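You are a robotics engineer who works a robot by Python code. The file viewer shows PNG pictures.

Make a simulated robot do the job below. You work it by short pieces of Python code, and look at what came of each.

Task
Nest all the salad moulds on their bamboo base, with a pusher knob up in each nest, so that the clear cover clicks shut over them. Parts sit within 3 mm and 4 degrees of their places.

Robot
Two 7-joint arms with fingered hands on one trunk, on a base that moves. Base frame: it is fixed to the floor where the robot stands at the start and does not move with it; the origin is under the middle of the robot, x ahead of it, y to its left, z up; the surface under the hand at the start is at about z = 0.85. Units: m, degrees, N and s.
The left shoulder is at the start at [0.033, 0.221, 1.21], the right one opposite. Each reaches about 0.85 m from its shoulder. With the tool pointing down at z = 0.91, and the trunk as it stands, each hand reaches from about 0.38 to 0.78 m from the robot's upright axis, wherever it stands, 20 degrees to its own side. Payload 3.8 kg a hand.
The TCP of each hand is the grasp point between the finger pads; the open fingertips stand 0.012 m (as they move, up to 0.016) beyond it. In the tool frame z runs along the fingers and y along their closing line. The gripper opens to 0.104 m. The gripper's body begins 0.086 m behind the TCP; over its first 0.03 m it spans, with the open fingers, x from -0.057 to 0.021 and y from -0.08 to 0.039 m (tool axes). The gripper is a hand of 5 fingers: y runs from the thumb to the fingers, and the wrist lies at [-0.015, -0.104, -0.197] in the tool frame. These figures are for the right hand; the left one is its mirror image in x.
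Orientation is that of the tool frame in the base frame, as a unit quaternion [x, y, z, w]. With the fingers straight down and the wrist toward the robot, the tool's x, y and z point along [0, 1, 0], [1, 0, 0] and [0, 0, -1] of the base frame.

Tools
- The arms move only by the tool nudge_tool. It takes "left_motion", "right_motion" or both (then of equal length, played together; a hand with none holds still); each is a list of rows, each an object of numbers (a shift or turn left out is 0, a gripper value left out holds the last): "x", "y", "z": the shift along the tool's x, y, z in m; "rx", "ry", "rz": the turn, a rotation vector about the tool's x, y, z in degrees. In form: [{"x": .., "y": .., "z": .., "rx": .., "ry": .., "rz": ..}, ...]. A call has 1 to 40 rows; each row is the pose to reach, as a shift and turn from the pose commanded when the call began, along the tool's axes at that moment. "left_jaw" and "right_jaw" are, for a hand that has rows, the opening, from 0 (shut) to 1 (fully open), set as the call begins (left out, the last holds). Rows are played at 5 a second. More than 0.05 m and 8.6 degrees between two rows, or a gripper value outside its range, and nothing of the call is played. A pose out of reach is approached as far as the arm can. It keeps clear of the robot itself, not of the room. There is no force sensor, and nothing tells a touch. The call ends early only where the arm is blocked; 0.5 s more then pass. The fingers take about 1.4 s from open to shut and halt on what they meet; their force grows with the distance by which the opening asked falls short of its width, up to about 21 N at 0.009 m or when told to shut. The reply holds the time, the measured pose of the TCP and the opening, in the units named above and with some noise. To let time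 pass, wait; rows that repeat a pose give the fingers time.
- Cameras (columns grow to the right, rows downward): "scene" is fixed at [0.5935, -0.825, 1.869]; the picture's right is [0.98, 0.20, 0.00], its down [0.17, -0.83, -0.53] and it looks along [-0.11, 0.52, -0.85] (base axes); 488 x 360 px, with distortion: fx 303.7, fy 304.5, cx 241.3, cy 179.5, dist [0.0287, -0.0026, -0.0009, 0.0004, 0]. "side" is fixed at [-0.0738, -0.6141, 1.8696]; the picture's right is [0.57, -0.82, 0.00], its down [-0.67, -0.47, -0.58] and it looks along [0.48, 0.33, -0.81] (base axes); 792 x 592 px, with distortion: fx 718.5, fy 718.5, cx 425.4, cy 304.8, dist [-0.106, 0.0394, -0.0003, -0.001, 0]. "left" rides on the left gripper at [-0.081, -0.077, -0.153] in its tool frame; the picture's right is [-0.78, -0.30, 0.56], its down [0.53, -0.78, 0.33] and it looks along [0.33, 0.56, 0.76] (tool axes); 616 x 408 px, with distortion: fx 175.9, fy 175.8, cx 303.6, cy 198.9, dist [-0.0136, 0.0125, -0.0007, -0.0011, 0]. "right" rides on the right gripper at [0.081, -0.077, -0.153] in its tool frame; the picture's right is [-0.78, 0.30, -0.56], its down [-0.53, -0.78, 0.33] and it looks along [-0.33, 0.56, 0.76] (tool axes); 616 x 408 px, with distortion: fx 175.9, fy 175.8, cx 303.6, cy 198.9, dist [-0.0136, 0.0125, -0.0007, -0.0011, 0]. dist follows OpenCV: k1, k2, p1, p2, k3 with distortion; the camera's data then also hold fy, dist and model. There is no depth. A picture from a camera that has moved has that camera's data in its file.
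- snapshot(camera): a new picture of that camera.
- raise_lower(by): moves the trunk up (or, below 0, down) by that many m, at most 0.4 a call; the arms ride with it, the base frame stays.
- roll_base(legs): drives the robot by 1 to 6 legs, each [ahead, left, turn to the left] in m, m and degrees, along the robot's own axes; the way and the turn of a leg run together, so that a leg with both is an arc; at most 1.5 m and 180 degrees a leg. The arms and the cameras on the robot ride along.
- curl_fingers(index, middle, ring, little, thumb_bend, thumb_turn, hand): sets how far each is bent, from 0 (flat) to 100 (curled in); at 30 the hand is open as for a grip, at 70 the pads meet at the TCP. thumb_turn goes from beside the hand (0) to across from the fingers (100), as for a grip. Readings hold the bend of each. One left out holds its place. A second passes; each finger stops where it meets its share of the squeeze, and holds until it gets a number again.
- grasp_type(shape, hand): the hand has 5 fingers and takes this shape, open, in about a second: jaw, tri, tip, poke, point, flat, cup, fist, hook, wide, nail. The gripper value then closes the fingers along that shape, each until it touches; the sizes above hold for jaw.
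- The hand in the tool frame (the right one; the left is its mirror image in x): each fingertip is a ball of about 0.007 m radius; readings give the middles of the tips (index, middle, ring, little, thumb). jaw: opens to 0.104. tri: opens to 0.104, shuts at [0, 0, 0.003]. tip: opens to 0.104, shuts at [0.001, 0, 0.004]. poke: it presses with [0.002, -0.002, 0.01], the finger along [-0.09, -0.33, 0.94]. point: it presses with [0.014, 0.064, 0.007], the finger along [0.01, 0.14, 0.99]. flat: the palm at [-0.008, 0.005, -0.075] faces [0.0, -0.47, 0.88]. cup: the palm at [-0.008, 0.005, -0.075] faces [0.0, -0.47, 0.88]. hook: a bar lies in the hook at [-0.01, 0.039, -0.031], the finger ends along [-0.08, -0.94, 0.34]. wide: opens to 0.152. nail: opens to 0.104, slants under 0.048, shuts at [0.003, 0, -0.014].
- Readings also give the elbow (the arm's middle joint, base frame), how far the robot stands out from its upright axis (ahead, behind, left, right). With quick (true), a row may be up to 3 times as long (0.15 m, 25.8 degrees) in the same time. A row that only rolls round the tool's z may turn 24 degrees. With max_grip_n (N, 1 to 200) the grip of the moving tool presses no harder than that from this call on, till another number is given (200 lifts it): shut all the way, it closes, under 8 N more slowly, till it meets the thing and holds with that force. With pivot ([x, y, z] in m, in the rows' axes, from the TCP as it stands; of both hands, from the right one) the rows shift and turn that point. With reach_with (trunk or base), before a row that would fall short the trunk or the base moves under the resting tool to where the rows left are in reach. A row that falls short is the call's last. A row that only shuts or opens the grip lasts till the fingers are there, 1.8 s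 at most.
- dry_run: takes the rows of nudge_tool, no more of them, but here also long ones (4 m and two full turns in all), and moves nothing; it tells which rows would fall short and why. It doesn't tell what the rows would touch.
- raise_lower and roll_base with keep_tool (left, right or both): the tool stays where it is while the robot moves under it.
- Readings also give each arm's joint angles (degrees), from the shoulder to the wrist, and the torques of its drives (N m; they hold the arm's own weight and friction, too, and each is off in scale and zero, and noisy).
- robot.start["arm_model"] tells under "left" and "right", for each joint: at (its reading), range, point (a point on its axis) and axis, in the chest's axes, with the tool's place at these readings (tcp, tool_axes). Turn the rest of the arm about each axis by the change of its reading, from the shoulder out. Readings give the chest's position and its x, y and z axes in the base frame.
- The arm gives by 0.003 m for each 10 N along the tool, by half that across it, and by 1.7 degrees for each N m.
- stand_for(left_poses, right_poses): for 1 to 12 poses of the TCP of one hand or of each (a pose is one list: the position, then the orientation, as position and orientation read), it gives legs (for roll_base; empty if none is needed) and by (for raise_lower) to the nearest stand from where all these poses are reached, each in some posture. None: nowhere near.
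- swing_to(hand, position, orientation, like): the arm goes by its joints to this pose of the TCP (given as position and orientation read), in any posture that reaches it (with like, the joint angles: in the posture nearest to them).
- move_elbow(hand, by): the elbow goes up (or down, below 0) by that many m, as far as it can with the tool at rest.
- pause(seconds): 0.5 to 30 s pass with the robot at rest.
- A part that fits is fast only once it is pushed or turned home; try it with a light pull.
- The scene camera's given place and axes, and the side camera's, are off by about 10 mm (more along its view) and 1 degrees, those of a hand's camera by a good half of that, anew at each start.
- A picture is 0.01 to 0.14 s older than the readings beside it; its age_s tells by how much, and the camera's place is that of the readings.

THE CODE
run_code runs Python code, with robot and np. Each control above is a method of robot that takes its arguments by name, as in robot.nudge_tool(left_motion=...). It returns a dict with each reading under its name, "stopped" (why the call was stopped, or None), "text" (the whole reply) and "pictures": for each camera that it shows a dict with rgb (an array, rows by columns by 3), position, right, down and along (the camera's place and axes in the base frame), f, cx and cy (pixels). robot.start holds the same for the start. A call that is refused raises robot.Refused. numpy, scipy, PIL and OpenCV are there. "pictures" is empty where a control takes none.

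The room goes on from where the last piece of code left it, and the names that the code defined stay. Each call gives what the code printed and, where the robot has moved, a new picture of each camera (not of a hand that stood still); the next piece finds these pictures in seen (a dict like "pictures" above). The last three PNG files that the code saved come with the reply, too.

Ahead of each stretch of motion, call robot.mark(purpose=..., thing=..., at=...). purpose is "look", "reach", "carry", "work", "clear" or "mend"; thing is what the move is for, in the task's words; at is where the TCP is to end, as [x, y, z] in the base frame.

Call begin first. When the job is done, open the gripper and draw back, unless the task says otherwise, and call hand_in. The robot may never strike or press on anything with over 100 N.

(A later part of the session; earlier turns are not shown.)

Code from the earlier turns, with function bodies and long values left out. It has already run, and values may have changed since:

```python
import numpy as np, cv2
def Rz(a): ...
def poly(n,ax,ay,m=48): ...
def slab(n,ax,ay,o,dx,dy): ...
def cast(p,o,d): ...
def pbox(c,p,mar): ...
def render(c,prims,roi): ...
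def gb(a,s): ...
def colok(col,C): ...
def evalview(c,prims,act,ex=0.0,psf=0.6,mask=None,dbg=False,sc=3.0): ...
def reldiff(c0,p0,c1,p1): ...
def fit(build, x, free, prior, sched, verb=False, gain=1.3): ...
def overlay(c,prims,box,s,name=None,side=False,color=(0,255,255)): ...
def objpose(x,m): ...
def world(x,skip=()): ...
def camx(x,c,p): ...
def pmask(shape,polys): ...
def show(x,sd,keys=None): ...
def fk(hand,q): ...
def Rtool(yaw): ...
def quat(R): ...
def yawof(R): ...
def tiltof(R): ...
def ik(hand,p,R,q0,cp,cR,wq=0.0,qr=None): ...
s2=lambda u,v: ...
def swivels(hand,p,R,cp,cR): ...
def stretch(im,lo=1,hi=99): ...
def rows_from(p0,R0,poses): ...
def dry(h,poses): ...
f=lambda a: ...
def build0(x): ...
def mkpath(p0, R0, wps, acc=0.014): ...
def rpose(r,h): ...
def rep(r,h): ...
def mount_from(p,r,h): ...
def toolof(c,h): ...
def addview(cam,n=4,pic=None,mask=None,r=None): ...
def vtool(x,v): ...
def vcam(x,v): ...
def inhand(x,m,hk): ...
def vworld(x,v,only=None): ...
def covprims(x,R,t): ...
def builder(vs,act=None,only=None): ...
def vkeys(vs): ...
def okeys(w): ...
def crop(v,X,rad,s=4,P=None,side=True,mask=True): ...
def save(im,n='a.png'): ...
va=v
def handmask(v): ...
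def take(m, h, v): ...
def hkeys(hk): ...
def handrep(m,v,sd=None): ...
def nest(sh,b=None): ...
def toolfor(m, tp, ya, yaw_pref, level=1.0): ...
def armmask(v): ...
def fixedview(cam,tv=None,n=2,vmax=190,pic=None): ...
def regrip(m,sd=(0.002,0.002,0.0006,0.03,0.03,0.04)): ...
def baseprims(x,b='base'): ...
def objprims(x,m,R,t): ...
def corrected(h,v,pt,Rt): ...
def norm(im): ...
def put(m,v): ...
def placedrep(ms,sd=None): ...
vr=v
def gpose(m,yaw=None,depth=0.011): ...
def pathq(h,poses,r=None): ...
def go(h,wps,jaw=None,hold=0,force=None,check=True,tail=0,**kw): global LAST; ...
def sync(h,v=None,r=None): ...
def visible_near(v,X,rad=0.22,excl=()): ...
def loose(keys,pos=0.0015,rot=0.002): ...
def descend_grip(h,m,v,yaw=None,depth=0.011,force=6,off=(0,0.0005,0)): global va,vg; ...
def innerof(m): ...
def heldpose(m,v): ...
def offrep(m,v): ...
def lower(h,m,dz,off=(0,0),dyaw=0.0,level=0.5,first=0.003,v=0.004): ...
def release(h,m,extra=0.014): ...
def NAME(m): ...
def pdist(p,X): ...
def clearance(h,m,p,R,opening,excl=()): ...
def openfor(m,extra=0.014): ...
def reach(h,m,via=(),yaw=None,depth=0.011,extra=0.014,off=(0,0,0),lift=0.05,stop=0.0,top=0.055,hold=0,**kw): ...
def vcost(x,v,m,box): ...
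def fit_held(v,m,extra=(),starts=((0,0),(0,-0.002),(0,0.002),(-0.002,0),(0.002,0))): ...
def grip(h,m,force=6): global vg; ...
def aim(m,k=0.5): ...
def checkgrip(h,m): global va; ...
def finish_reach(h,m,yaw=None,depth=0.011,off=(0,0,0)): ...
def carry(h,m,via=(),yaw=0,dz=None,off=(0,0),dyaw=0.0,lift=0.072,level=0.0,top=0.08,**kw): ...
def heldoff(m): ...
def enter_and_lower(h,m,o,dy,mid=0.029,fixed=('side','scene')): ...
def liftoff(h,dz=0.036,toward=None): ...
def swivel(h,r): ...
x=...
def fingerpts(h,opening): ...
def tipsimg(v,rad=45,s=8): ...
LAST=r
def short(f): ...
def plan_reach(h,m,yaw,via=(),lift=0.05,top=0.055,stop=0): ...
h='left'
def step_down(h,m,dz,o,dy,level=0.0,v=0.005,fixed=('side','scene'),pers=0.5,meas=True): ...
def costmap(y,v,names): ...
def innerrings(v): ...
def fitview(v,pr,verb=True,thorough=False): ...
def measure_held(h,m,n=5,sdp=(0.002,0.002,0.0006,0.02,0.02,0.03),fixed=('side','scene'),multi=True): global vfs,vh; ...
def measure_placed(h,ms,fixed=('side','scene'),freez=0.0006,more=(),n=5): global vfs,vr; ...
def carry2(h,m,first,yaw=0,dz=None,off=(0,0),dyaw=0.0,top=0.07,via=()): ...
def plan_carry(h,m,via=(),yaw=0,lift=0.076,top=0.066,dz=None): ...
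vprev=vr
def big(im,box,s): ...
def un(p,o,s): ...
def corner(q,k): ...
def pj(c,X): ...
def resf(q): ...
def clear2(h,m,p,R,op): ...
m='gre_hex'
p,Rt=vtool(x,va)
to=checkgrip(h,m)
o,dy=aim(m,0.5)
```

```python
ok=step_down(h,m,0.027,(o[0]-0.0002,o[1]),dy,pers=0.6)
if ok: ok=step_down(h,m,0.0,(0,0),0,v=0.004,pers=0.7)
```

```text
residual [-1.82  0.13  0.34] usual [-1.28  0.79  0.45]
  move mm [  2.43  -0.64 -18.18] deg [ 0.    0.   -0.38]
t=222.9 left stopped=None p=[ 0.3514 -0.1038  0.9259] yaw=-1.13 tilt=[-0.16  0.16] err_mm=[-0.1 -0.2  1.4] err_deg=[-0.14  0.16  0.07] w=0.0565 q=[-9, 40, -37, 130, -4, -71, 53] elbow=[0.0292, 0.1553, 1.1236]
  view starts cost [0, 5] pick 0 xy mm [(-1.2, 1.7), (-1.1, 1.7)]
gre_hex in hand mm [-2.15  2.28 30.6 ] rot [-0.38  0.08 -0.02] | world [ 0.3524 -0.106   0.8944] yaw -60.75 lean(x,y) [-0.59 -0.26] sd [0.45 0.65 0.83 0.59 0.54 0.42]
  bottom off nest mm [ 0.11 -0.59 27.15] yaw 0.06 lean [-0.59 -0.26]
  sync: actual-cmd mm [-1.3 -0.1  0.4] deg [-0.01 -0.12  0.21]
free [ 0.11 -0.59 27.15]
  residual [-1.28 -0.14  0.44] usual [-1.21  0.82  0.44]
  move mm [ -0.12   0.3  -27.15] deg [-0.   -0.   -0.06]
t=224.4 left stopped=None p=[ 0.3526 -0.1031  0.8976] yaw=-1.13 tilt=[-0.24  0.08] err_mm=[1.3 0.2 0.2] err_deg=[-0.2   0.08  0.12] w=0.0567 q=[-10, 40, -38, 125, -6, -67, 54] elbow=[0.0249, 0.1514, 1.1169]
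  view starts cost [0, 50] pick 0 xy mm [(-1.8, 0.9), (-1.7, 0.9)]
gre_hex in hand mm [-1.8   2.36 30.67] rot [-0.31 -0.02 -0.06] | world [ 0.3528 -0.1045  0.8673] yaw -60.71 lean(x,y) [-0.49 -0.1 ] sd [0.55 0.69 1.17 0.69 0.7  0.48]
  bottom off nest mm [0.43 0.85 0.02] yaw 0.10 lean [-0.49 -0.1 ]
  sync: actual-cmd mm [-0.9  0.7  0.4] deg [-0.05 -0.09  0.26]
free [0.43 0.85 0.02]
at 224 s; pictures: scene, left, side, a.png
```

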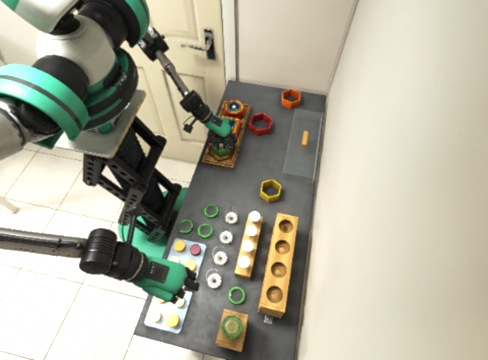

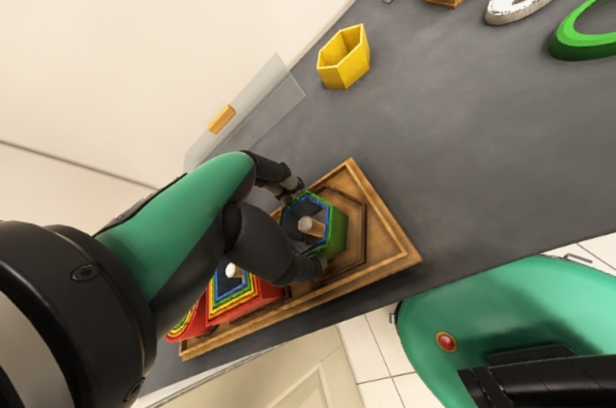

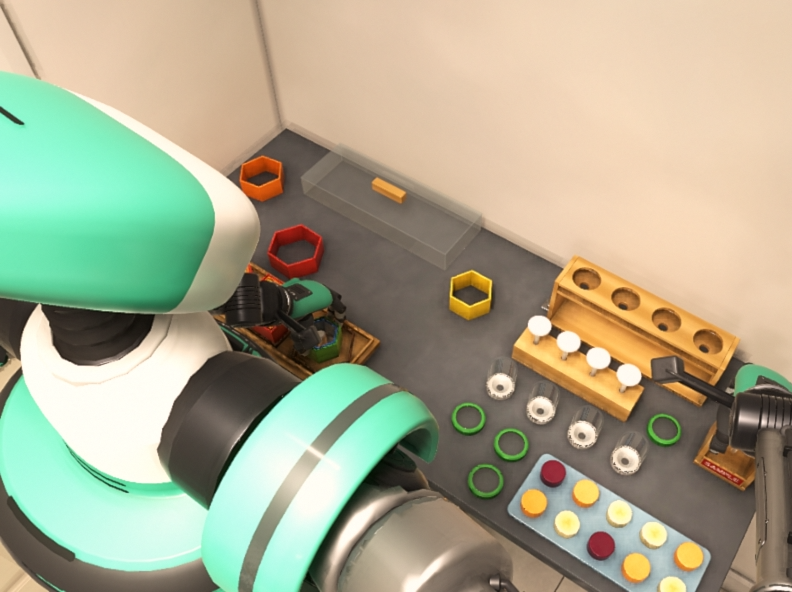

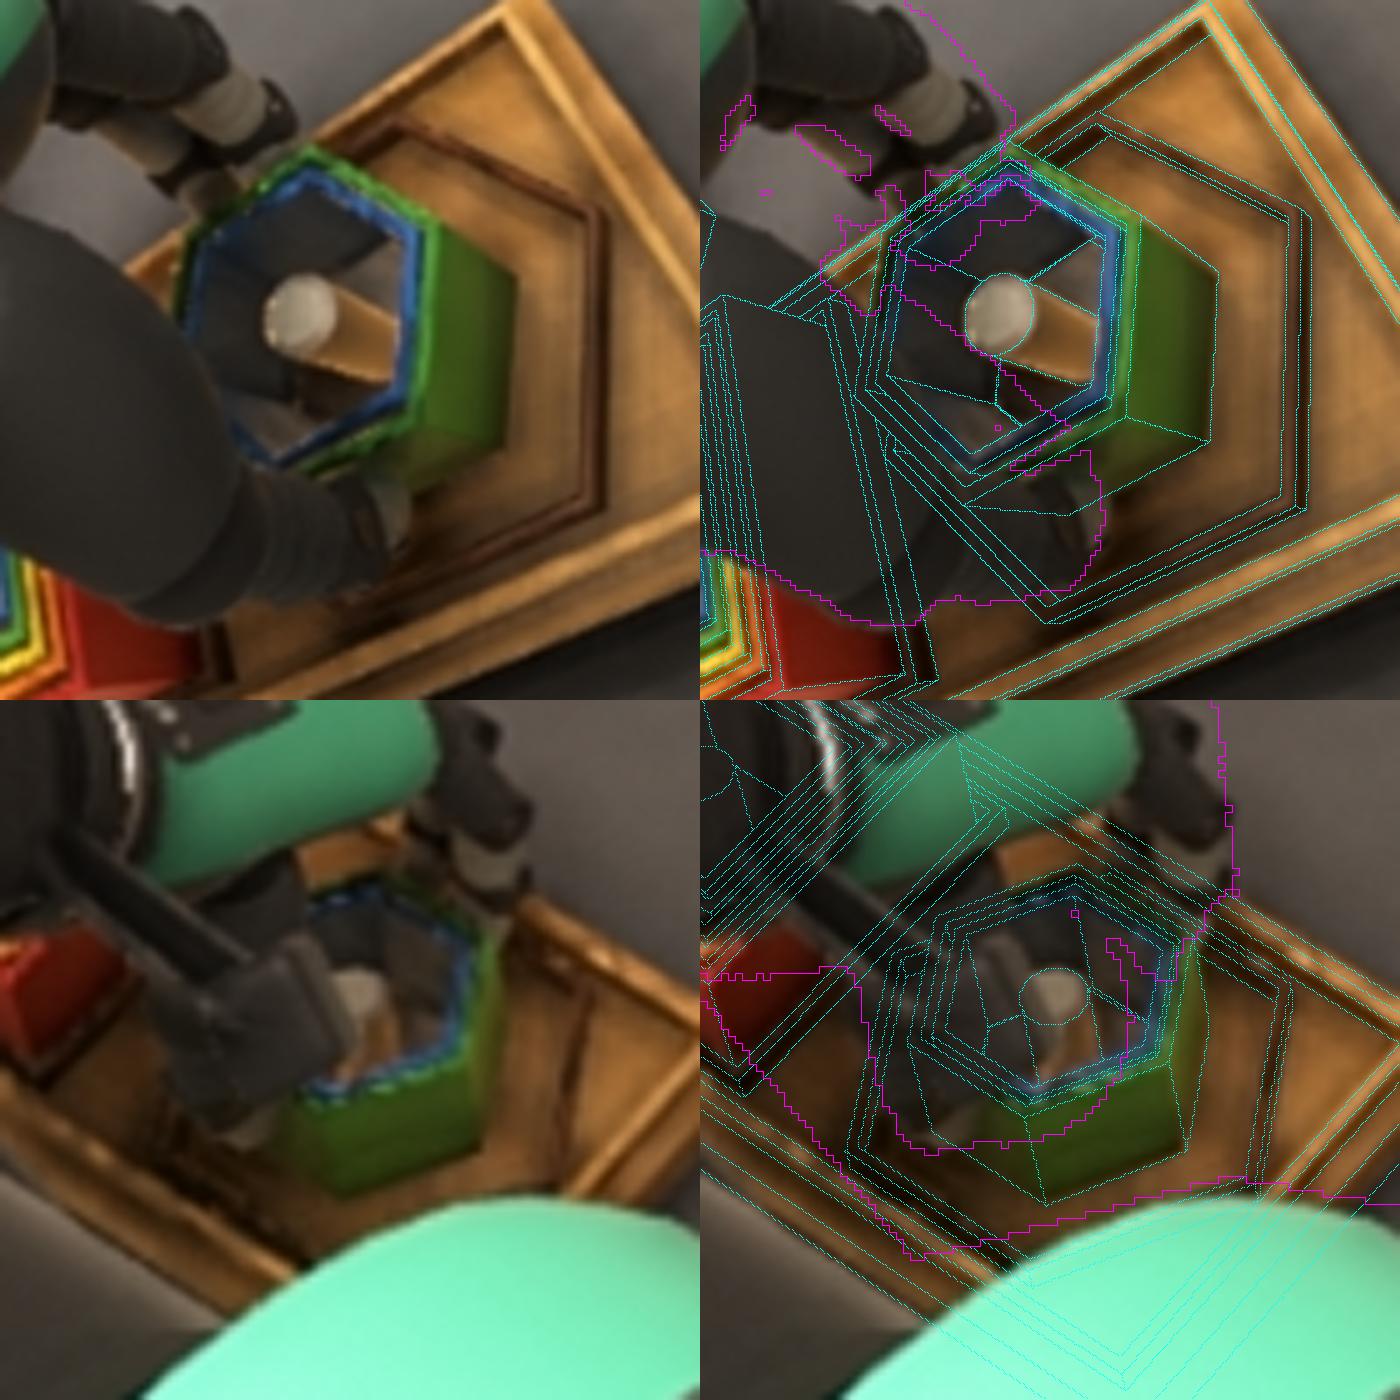

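```python
release(h,m)
measure_placed(h,[m])
sync(h,vr); vprev=vr
m='yel_hex'
p,R=gpose(m,None); print(clear2(h,m,p,R,openfor(m,0.018)))
P=plan_reach(h,m,None,lift=0.04,top=0.06); Q=pathq(h,P); print(np.round(Q[-1],2))
r=reach(h,m,[],yaw=None,extra=0.018,off=(0.001,-0.001,0),lift=0.04,top=0.06)
print(swivel(h,LAST))
to=checkgrip(h,m)
vcov5=va
if abs(to[0])<0.004 and abs(to[1]-0.001)<0.0045:
    grip(h,m,6)
```

```text
t=225.9 left stopped=None p=[ 0.3518 -0.1029  0.8982] yaw=-1.13 tilt=[-0.24  0.08] err_mm=[0.6 0.4 0.7] err_deg=[-0.18  0.08  0.11] w=0.0771 q=[-10, 40, -38, 125, -6, -66, 54] elbow=[0.0249, 0.1514, 1.1169]
  view starts cost [0, 12] pick 0 xy mm [(-0.5, 1.1), (-0.5, 1.1)]
  gre_hex off mm (-0.01, 0.87) z 1.24 yaw -0.69 sd [0.33 0.21 0.55]
   [[(735, 4.6)], [(151, 5.8)], [(79, 5.0)]]
  sync: actual-cmd mm [-0.9  0.6 -0.2] deg [-0.07  0.03  0.24]
[(58.8, 'COVER'), (120.8, 'base'), (128.5, 'lip')]
[ 32.03   0.53 -44.99  64.33  -3.44 -60.09  46.1    0.     0.21  -0.04   1.12]
clearance [(59.7, 'cover'), (119.4, 'base'), (127.1, 'lip')]
t=228.8 left stopped=None p=[ 0.5784 -0.2497  0.8817] yaw=-0.73 tilt=[0.   0.16] err_mm=[1.5 0.1 0. ] err_deg=[ 0.    0.16 -0.21] w=0.0889 q=[34, 2, -48, 64, -1, -60, 48] elbow=[0.2171, -0.0278, 1.1233]
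(29.8, 0.138)
  sync: actual-cmd mm [ 0.2 -0.3 -0.9] deg [ 0.1   0.05 -0.13]
  view shift [-0.45  0.74  0.53  0.   -0.05  0.  ] obj shift [ 0.45 -0.74 -0.33] (2054, 4.4)
  in tool mm [-1.3  1.4 30.2]
t=230.3 left stopped=None p=[ 0.5786 -0.2494  0.882 ] yaw=-0.65 tilt=[0.08 0.08] err_mm=[1.9 0.6 0.5] err_deg=[ 0.08  0.05 -0.1 ] w=0.0707 q=[34, 2, -48, 64, -1, -60, 48] elbow=[0.2171, -0.0278, 1.1233]
   [[-0.0096, 0.0397, 0.0031], [0.0085, 0.0413, 0.0036], [0.0249, -0.0078, -0.0556], [0.0363, -0.0076, -0.0616], [-0.0003, -0.0441, 0.0023]]
  starts: cost [6, 0, 1250, 4, 114, 805, 0, 7, 590] pick 6 spread mm [0.1 0.1]
yel_hex in hand mm [-1.8   0.81 30.23] rot [-0.11 -0.01  0.08] | world [ 0.5778 -0.2517  0.8506] yaw -0.89 lean(x,y) [-0.13  0.05]
at 230 s; pictures: scene, left, side, b.png, a.png
```

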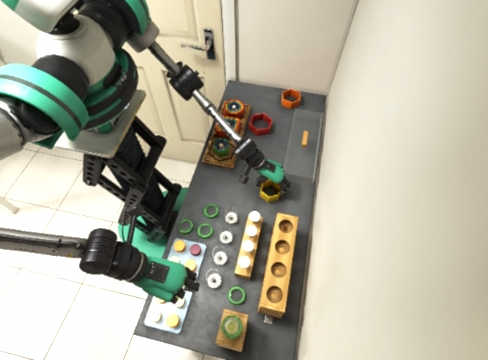

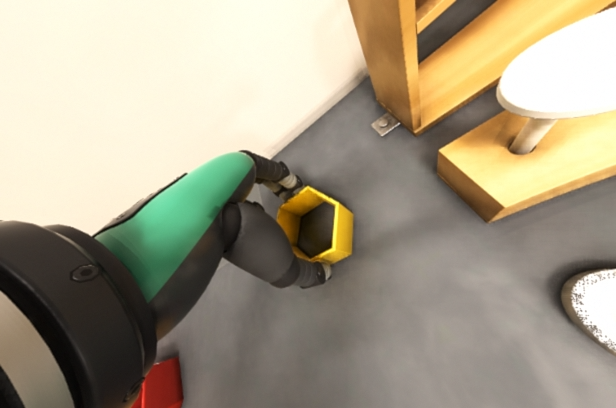

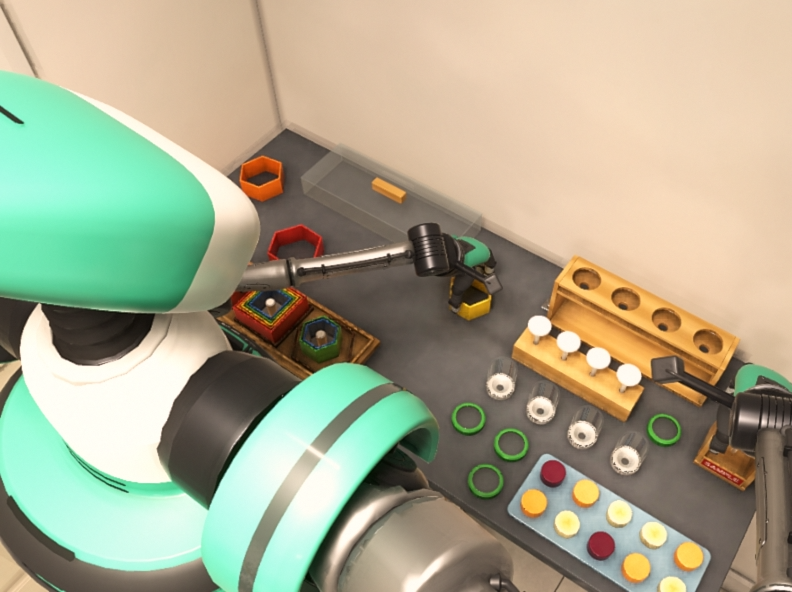

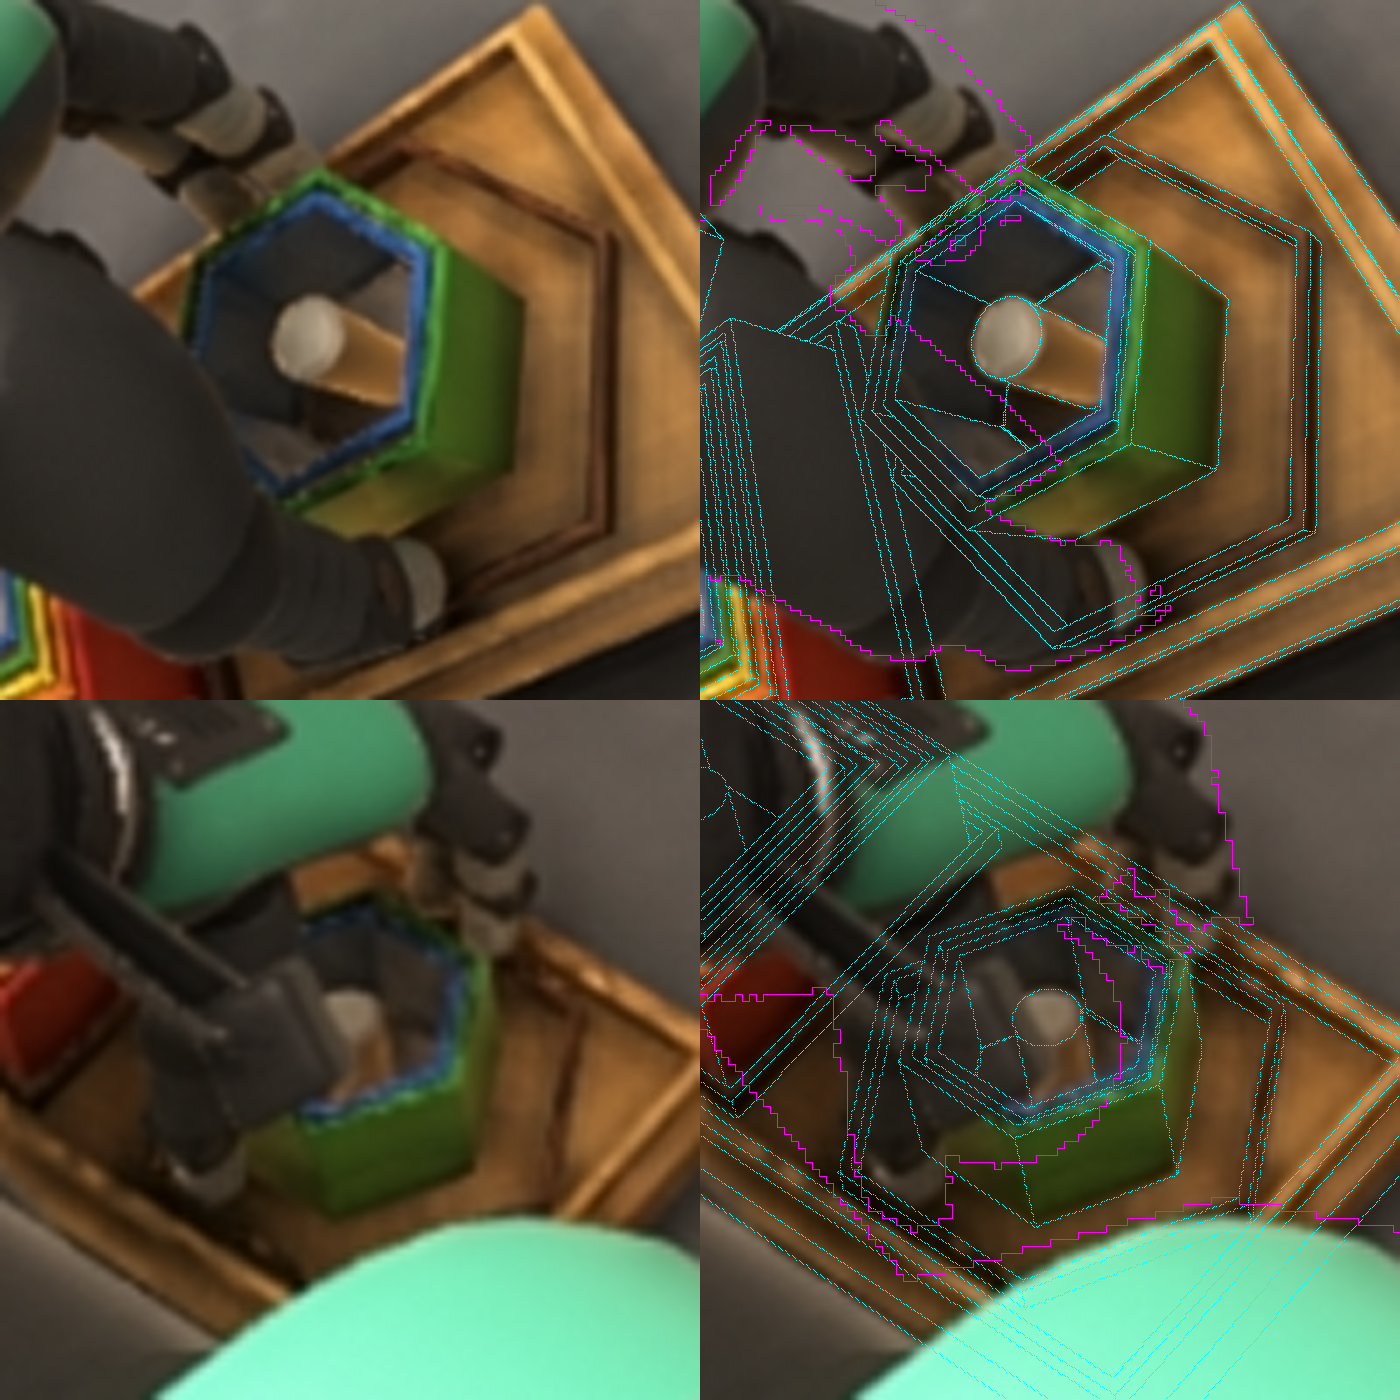

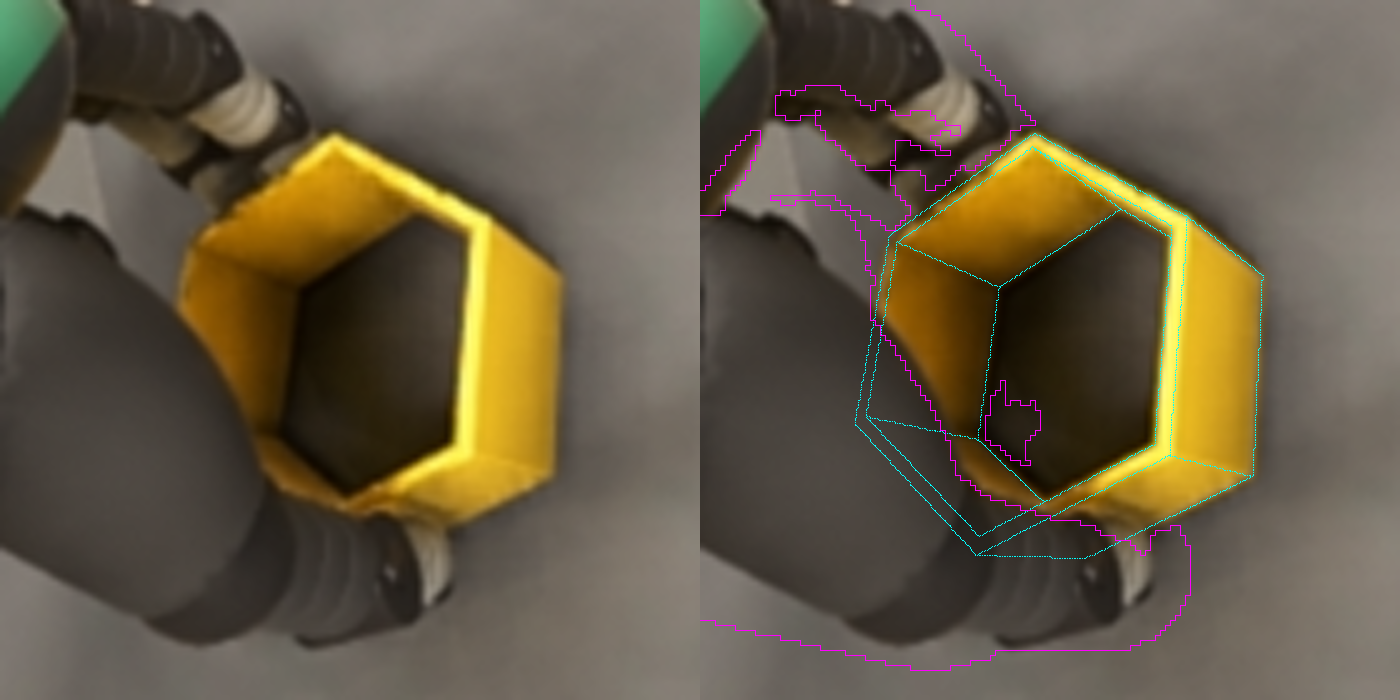

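```python
measure_placed(None,['gre_hex'],more=[vprev])
o,dy=aim(m,0.5); print(o,dy)
r=carry(h,m,[],yaw=0,off=(o[0]+0.0017,o[1]-0.0002),dyaw=dy-0.2,lift=0.06,top=0.072)
print(swivel(h,LAST))
measure_held(h,m)
```

```text
gre_hex off mm (-0.03, 0.89) z 1.28 yaw -0.76 sd [0.31 0.21 0.53]
   [[(809, 3.4)], [(111, 3.8)], [(716, 4.6)]]
(np.float64(-1.4404862880262881e-05), np.float64(0.0004463534220639151)) -0.379307183336008
  to [ 0.3532 -0.1033  0.9423] -1.14
t=233.4 left stopped=None p=[ 0.3538 -0.1034  0.9433] yaw=-1.14 tilt=[-0.48  0.33] err_mm=[ 0.6 -0.1  1. ] err_deg=[-0.48  0.33  0.01] w=0.066 q=[-5, 44, -39, 132, 0, -74, 55] elbow=[0.046, 0.1706, 1.1335]
(42.7, 0.269)
  view starts cost [18, 0] pick 1 xy mm [(-1.7, 1.9), (-1.7, 1.9)]
  starts: cost [22, 7, 25, 128, 26, 0, 58, 39, 7] pick 5 spread mm [0.  0.1]
yel_hex in hand mm [-2.84  0.8  30.55] rot [ 0.47 -2.33 -0.71] | world [ 0.3529 -0.1056  0.912 ] yaw -0.48 lean(x,y) [0.57 2.7 ] sd [0.15 0.2  0.29 0.22 0.2  0.22]
  bottom off nest mm [ 0.55 -0.22 44.74] yaw 0.33 lean [0.57 2.7 ]
  sync: actual-cmd mm [-0.9  0.7  0.2] deg [-0.25  0.14  0.14]
at 233 s; pictures: scene, left, side, b.png, a.png
```

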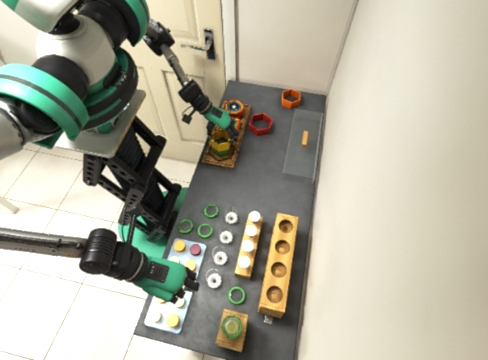

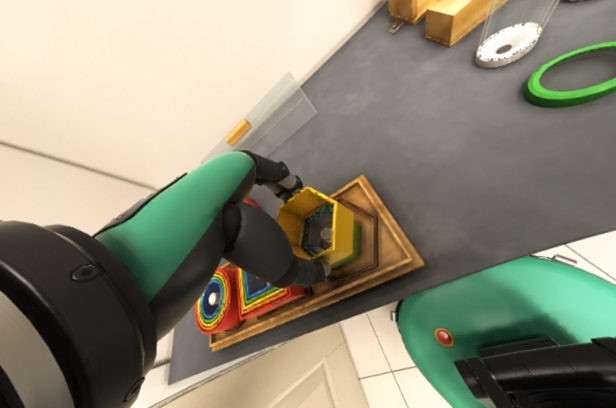

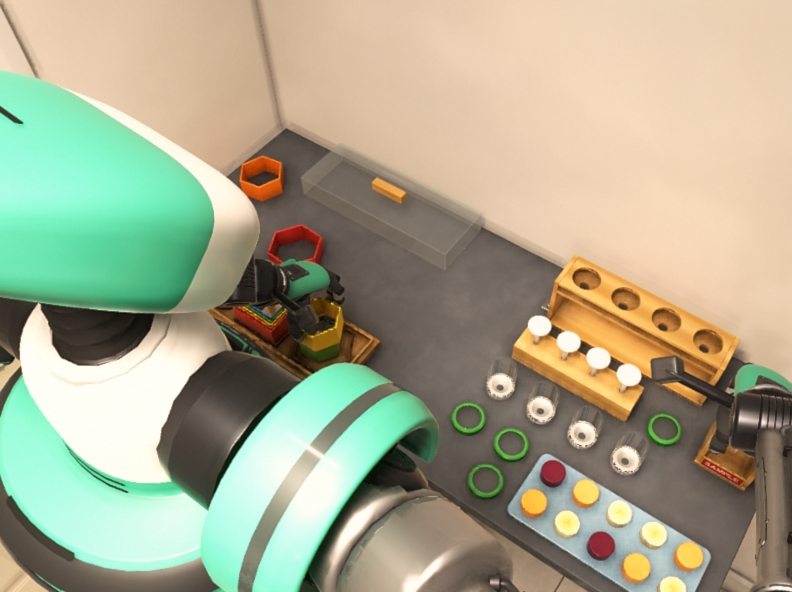

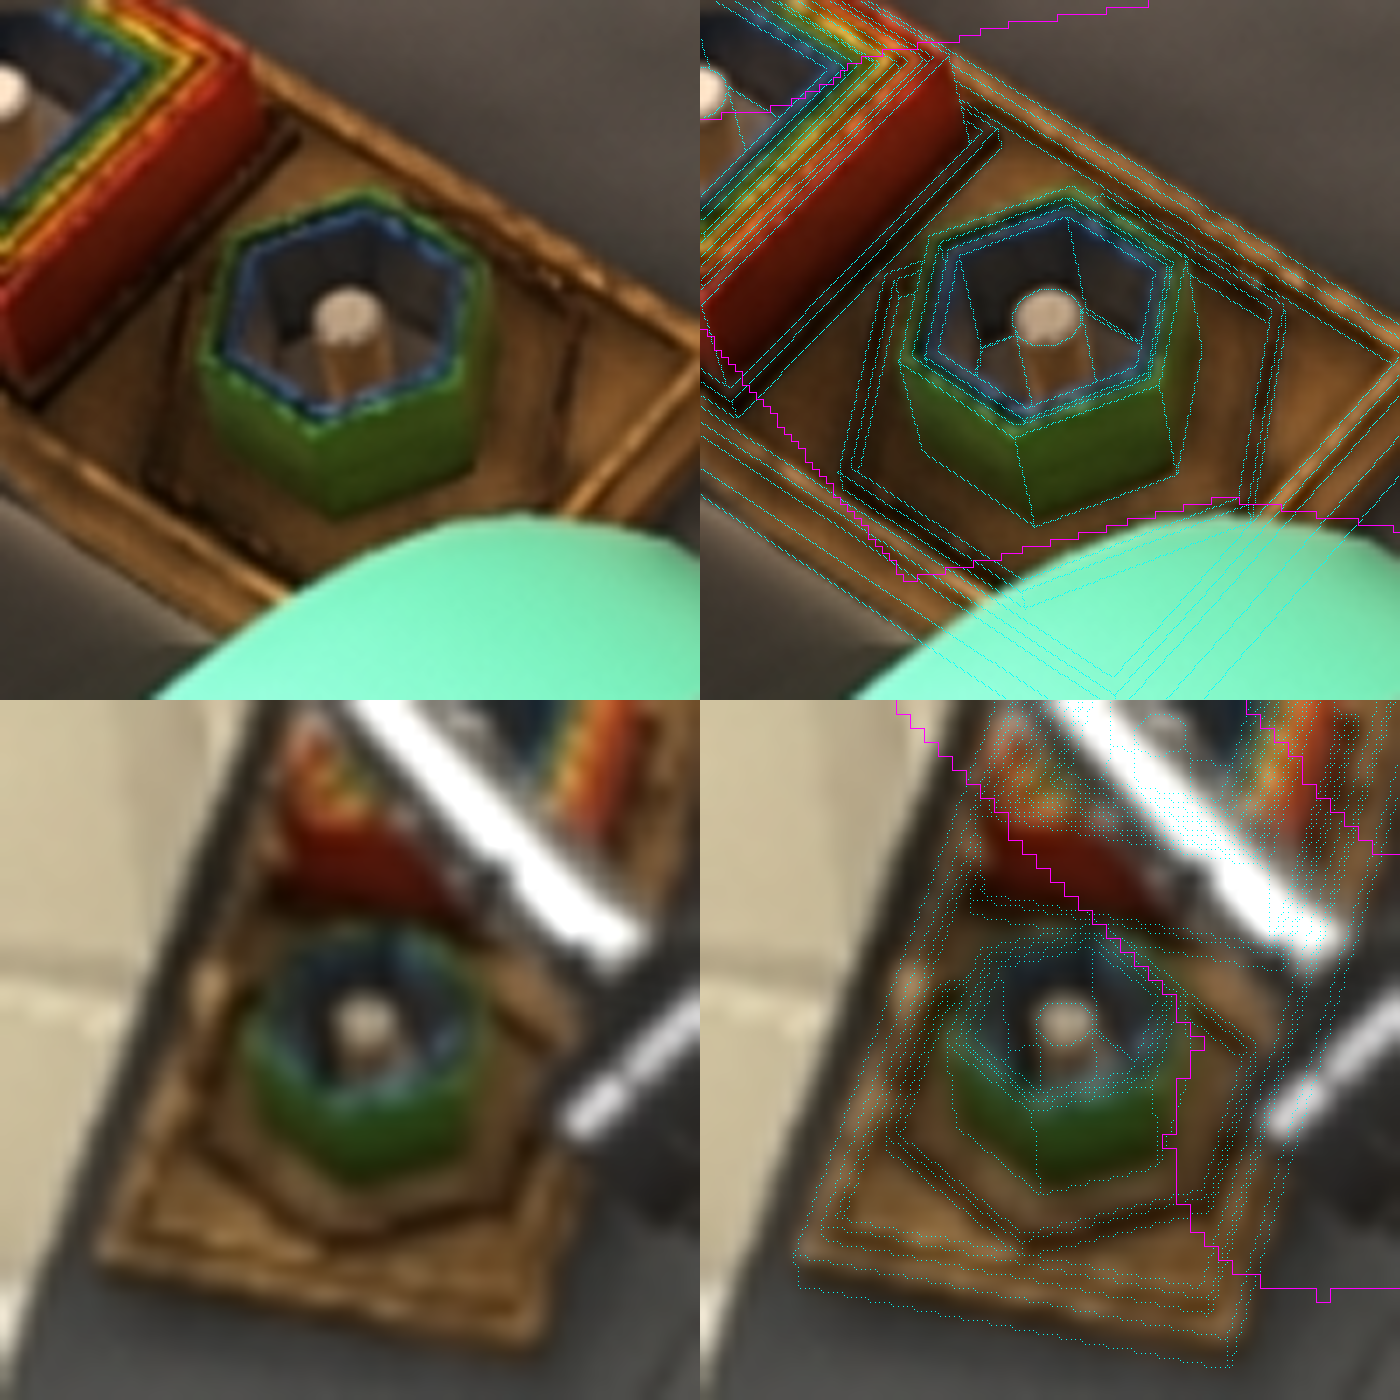

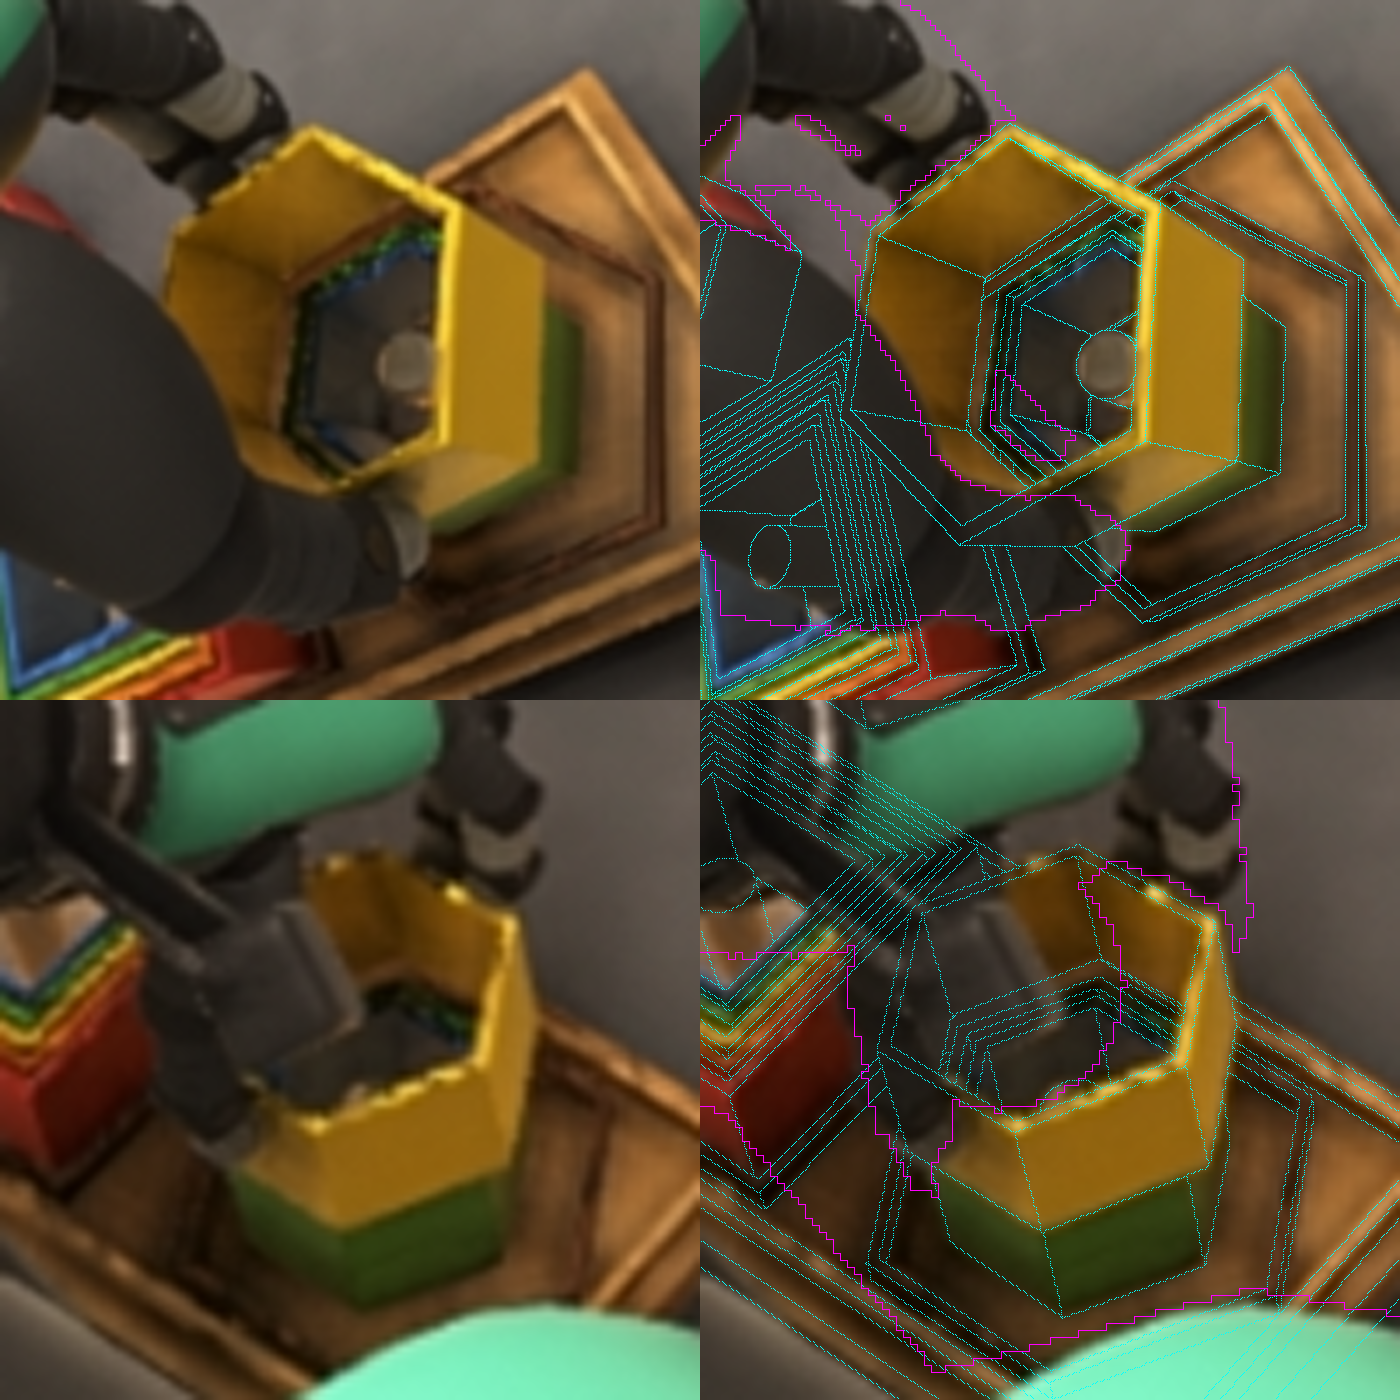

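```python
ok=step_down(h,m,0.028,(o[0]-0.0001,o[1]+0.0002),dy,level=0.75,pers=0.6)
if ok: ok=step_down(h,m,0.0,(0,0.0001),0,v=0.004,pers=0.6)
```

```text
residual [-0.92  0.69  0.17] usual [-0.82  0.7   0.23]
  move mm [ -0.91  -0.21 -16.66] deg [ 2.02 -0.44 -0.71]
t=235.3 left stopped=None p=[ 0.3543 -0.1037  0.9261] yaw=-1.62 tilt=[1.54 0.06] err_mm=[ 2.1 -0.2  0.4] err_deg=[-0.45  0.48  0.25] w=0.066 q=[-5, 43, -41, 129, -4, -73, 55] elbow=[0.0433, 0.1644, 1.1283]
  view starts cost [0, 49] pick 0 xy mm [(-1.9, 1.0), (-1.8, 1.0)]
yel_hex in hand mm [-2.54  0.85 30.15] rot [-0.14 -1.9  -0.41] | world [ 0.3528 -0.1051  0.8959] yaw -1.25 lean(x,y) [-0.34  0.41] sd [0.13 0.18 0.33 0.2  0.17 0.18]
  bottom off nest mm [ 0.49  0.28 28.57] yaw -0.43 lean [-0.34  0.41]
  sync: actual-cmd mm [-0.3  0.1  0.3] deg [-0.36  0.22  0.39]
free [ 0.49  0.28 28.57]
  residual [-0.28  0.08  0.26] usual [-0.8   0.65  0.2 ]
  move mm [ -0.3   -0.42 -28.57] deg [-0.    0.    0.43]
t=236.9 left stopped=None p=[ 0.3534 -0.1059  0.8979] yaw=-1.46 tilt=[ 1.7  -0.43] err_mm=[ 1.5 -2.   0.7] err_deg=[-0.27 -0.03 -0.02] w=0.0659 q=[-6, 42, -42, 125, -7, -68, 56] elbow=[0.039, 0.1605, 1.1202]
  view starts cost [0, 17] pick 0 xy mm [(-2.2, 0.6), (-2.1, 0.6)]
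yel_hex in hand mm [-2.58  1.13 30.07] rot [-0.07 -1.9  -0.57] | world [ 0.3524 -0.1054  0.8676] yaw -1.05 lean(x,y) [-0.64  0.2 ] sd [0.29 0.45 0.5  0.36 0.31 0.22]
  bottom off nest mm [0.05 0.01 0.35] yaw -0.24 lean [-0.64  0.2 ]
  sync: actual-cmd mm [-0.8  0.2  0.5] deg [-0.14 -0.14  0.02]
free [0.05 0.01 0.35]
at 237 s; pictures: scene, left, side, a.png
```

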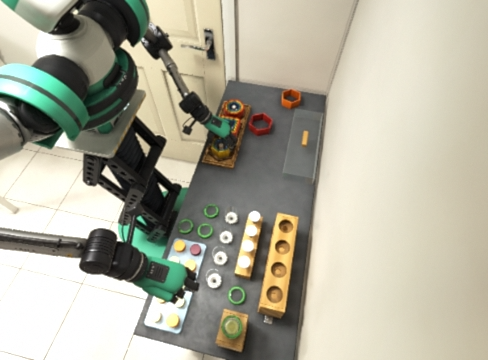

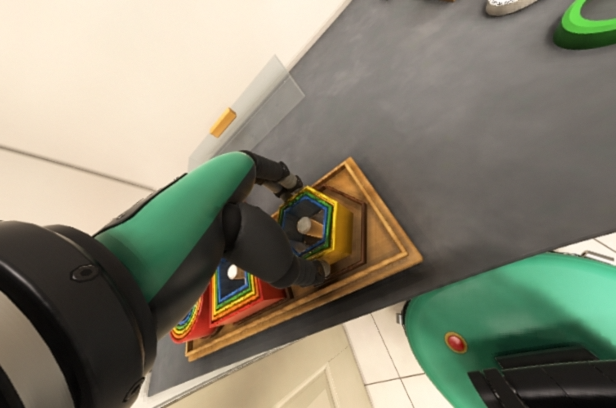

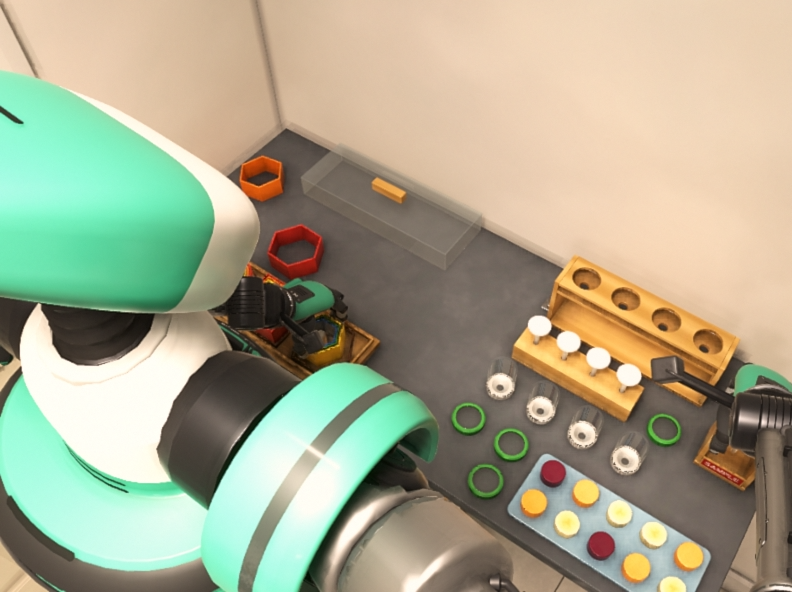

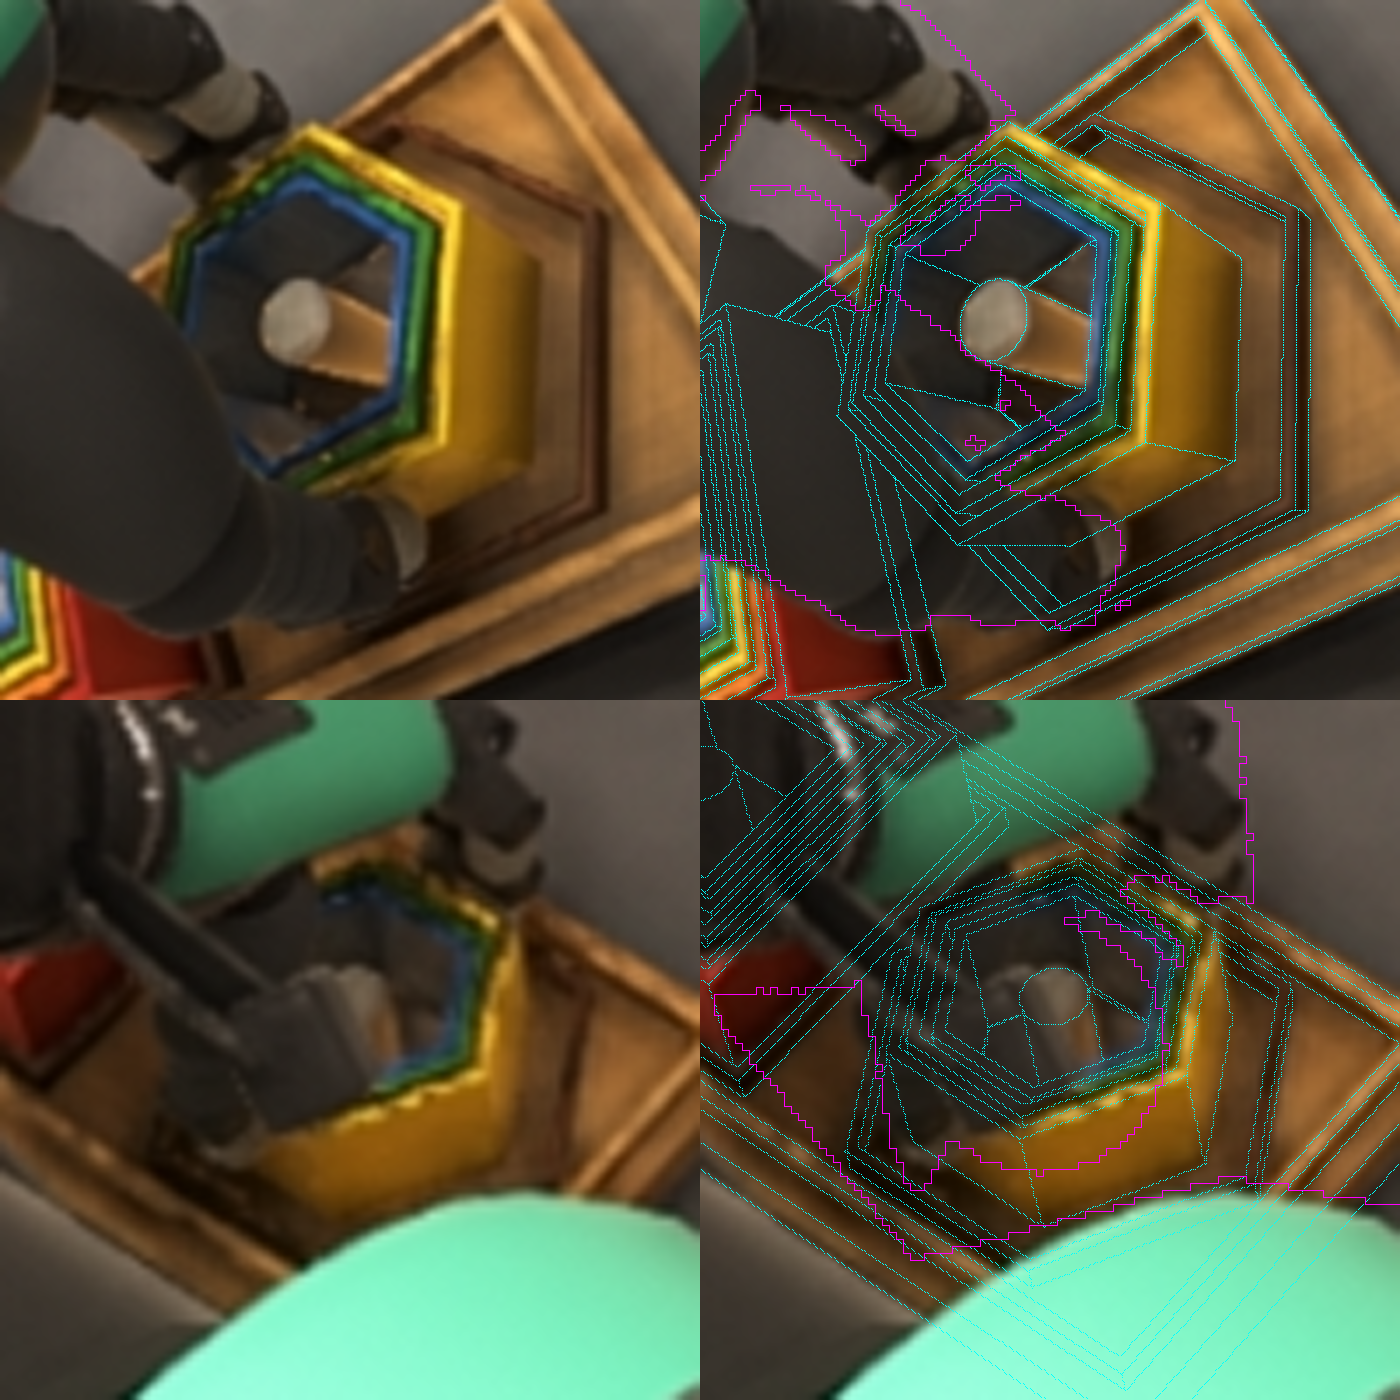

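```python
release(h,m)
measure_placed(h,[m])
sync(h,vr); vprev=vr
m='ora_hex'
for yaw in (7.7,67.7):
    p,R=gpose(m,yaw)
    P=plan_reach(h,m,yaw,lift=0.045,top=0.06); Q=pathq(h,P)
    print(yaw,clear2(h,m,p,R,openfor(m,0.018)),len(P),np.round(Q[-1],2),Q[:,3].max().round(),Q[:,9].max().round(3)); print(dry(h,P))
```

```text
t=238.4 left stopped=None p=[ 0.3533 -0.106   0.8976] yaw=-1.55 tilt=[ 1.62 -0.35] err_mm=[ 1.4 -2.1  0.3] err_deg=[-0.33  0.04 -0.08] w=0.0837 q=[-6, 42, -42, 125, -7, -68, 56] elbow=[0.0353, 0.1608, 1.1225]
  view starts cost [0, 12] pick 0 xy mm [(-2.2, 0.5), (-2.1, 0.5)]
  yel_hex off mm (-0.05, 0.19) z 1.12 yaw -0.20 sd [0.21 0.12 0.35]
   [[(1443, 4.8)], [(327, 4.6)], [(324, 7.5)]]
  sync: actual-cmd mm [-0.7  0.1  0.2] deg [-0.15 -0.12 -0.02]
7.7 [(73.5, 'COVER'), (118.6, 'red_hex'), (119.8, 'base')] 16 [ 32.34  43.33 -29.79  50.28  54.71 -37.96  -3.12   0.01   0.18   0.17   1.18] 131.0 0.223
every row is in reach
left fingertips at the last pose, as now bent (base frame): [[0.641, 0.243, 0.876], [0.638, 0.261, 0.876], [0.581, 0.27, 0.936], [0.579, 0.281, 0.943], [0.541, 0.239, 0.878]]
67.7 [(44.2, 'COVER'), (94.2, 'red_hex'), (139.7, 'base')] 16 [ 37.08  27.54 -20.71  46.17  -1.3  -65.12  73.39   0.     0.22   0.11   1.16] 131.0 0.176
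every row is in reach
left fingertips at the last pose, as now bent (base frame): [[0.618, 0.288, 0.876], [0.601, 0.294, 0.876], [0.565, 0.249, 0.936], [0.554, 0.253, 0.943], [0.572, 0.199, 0.878]]
at 238 s; pictures: scene, left, side, b.png
```

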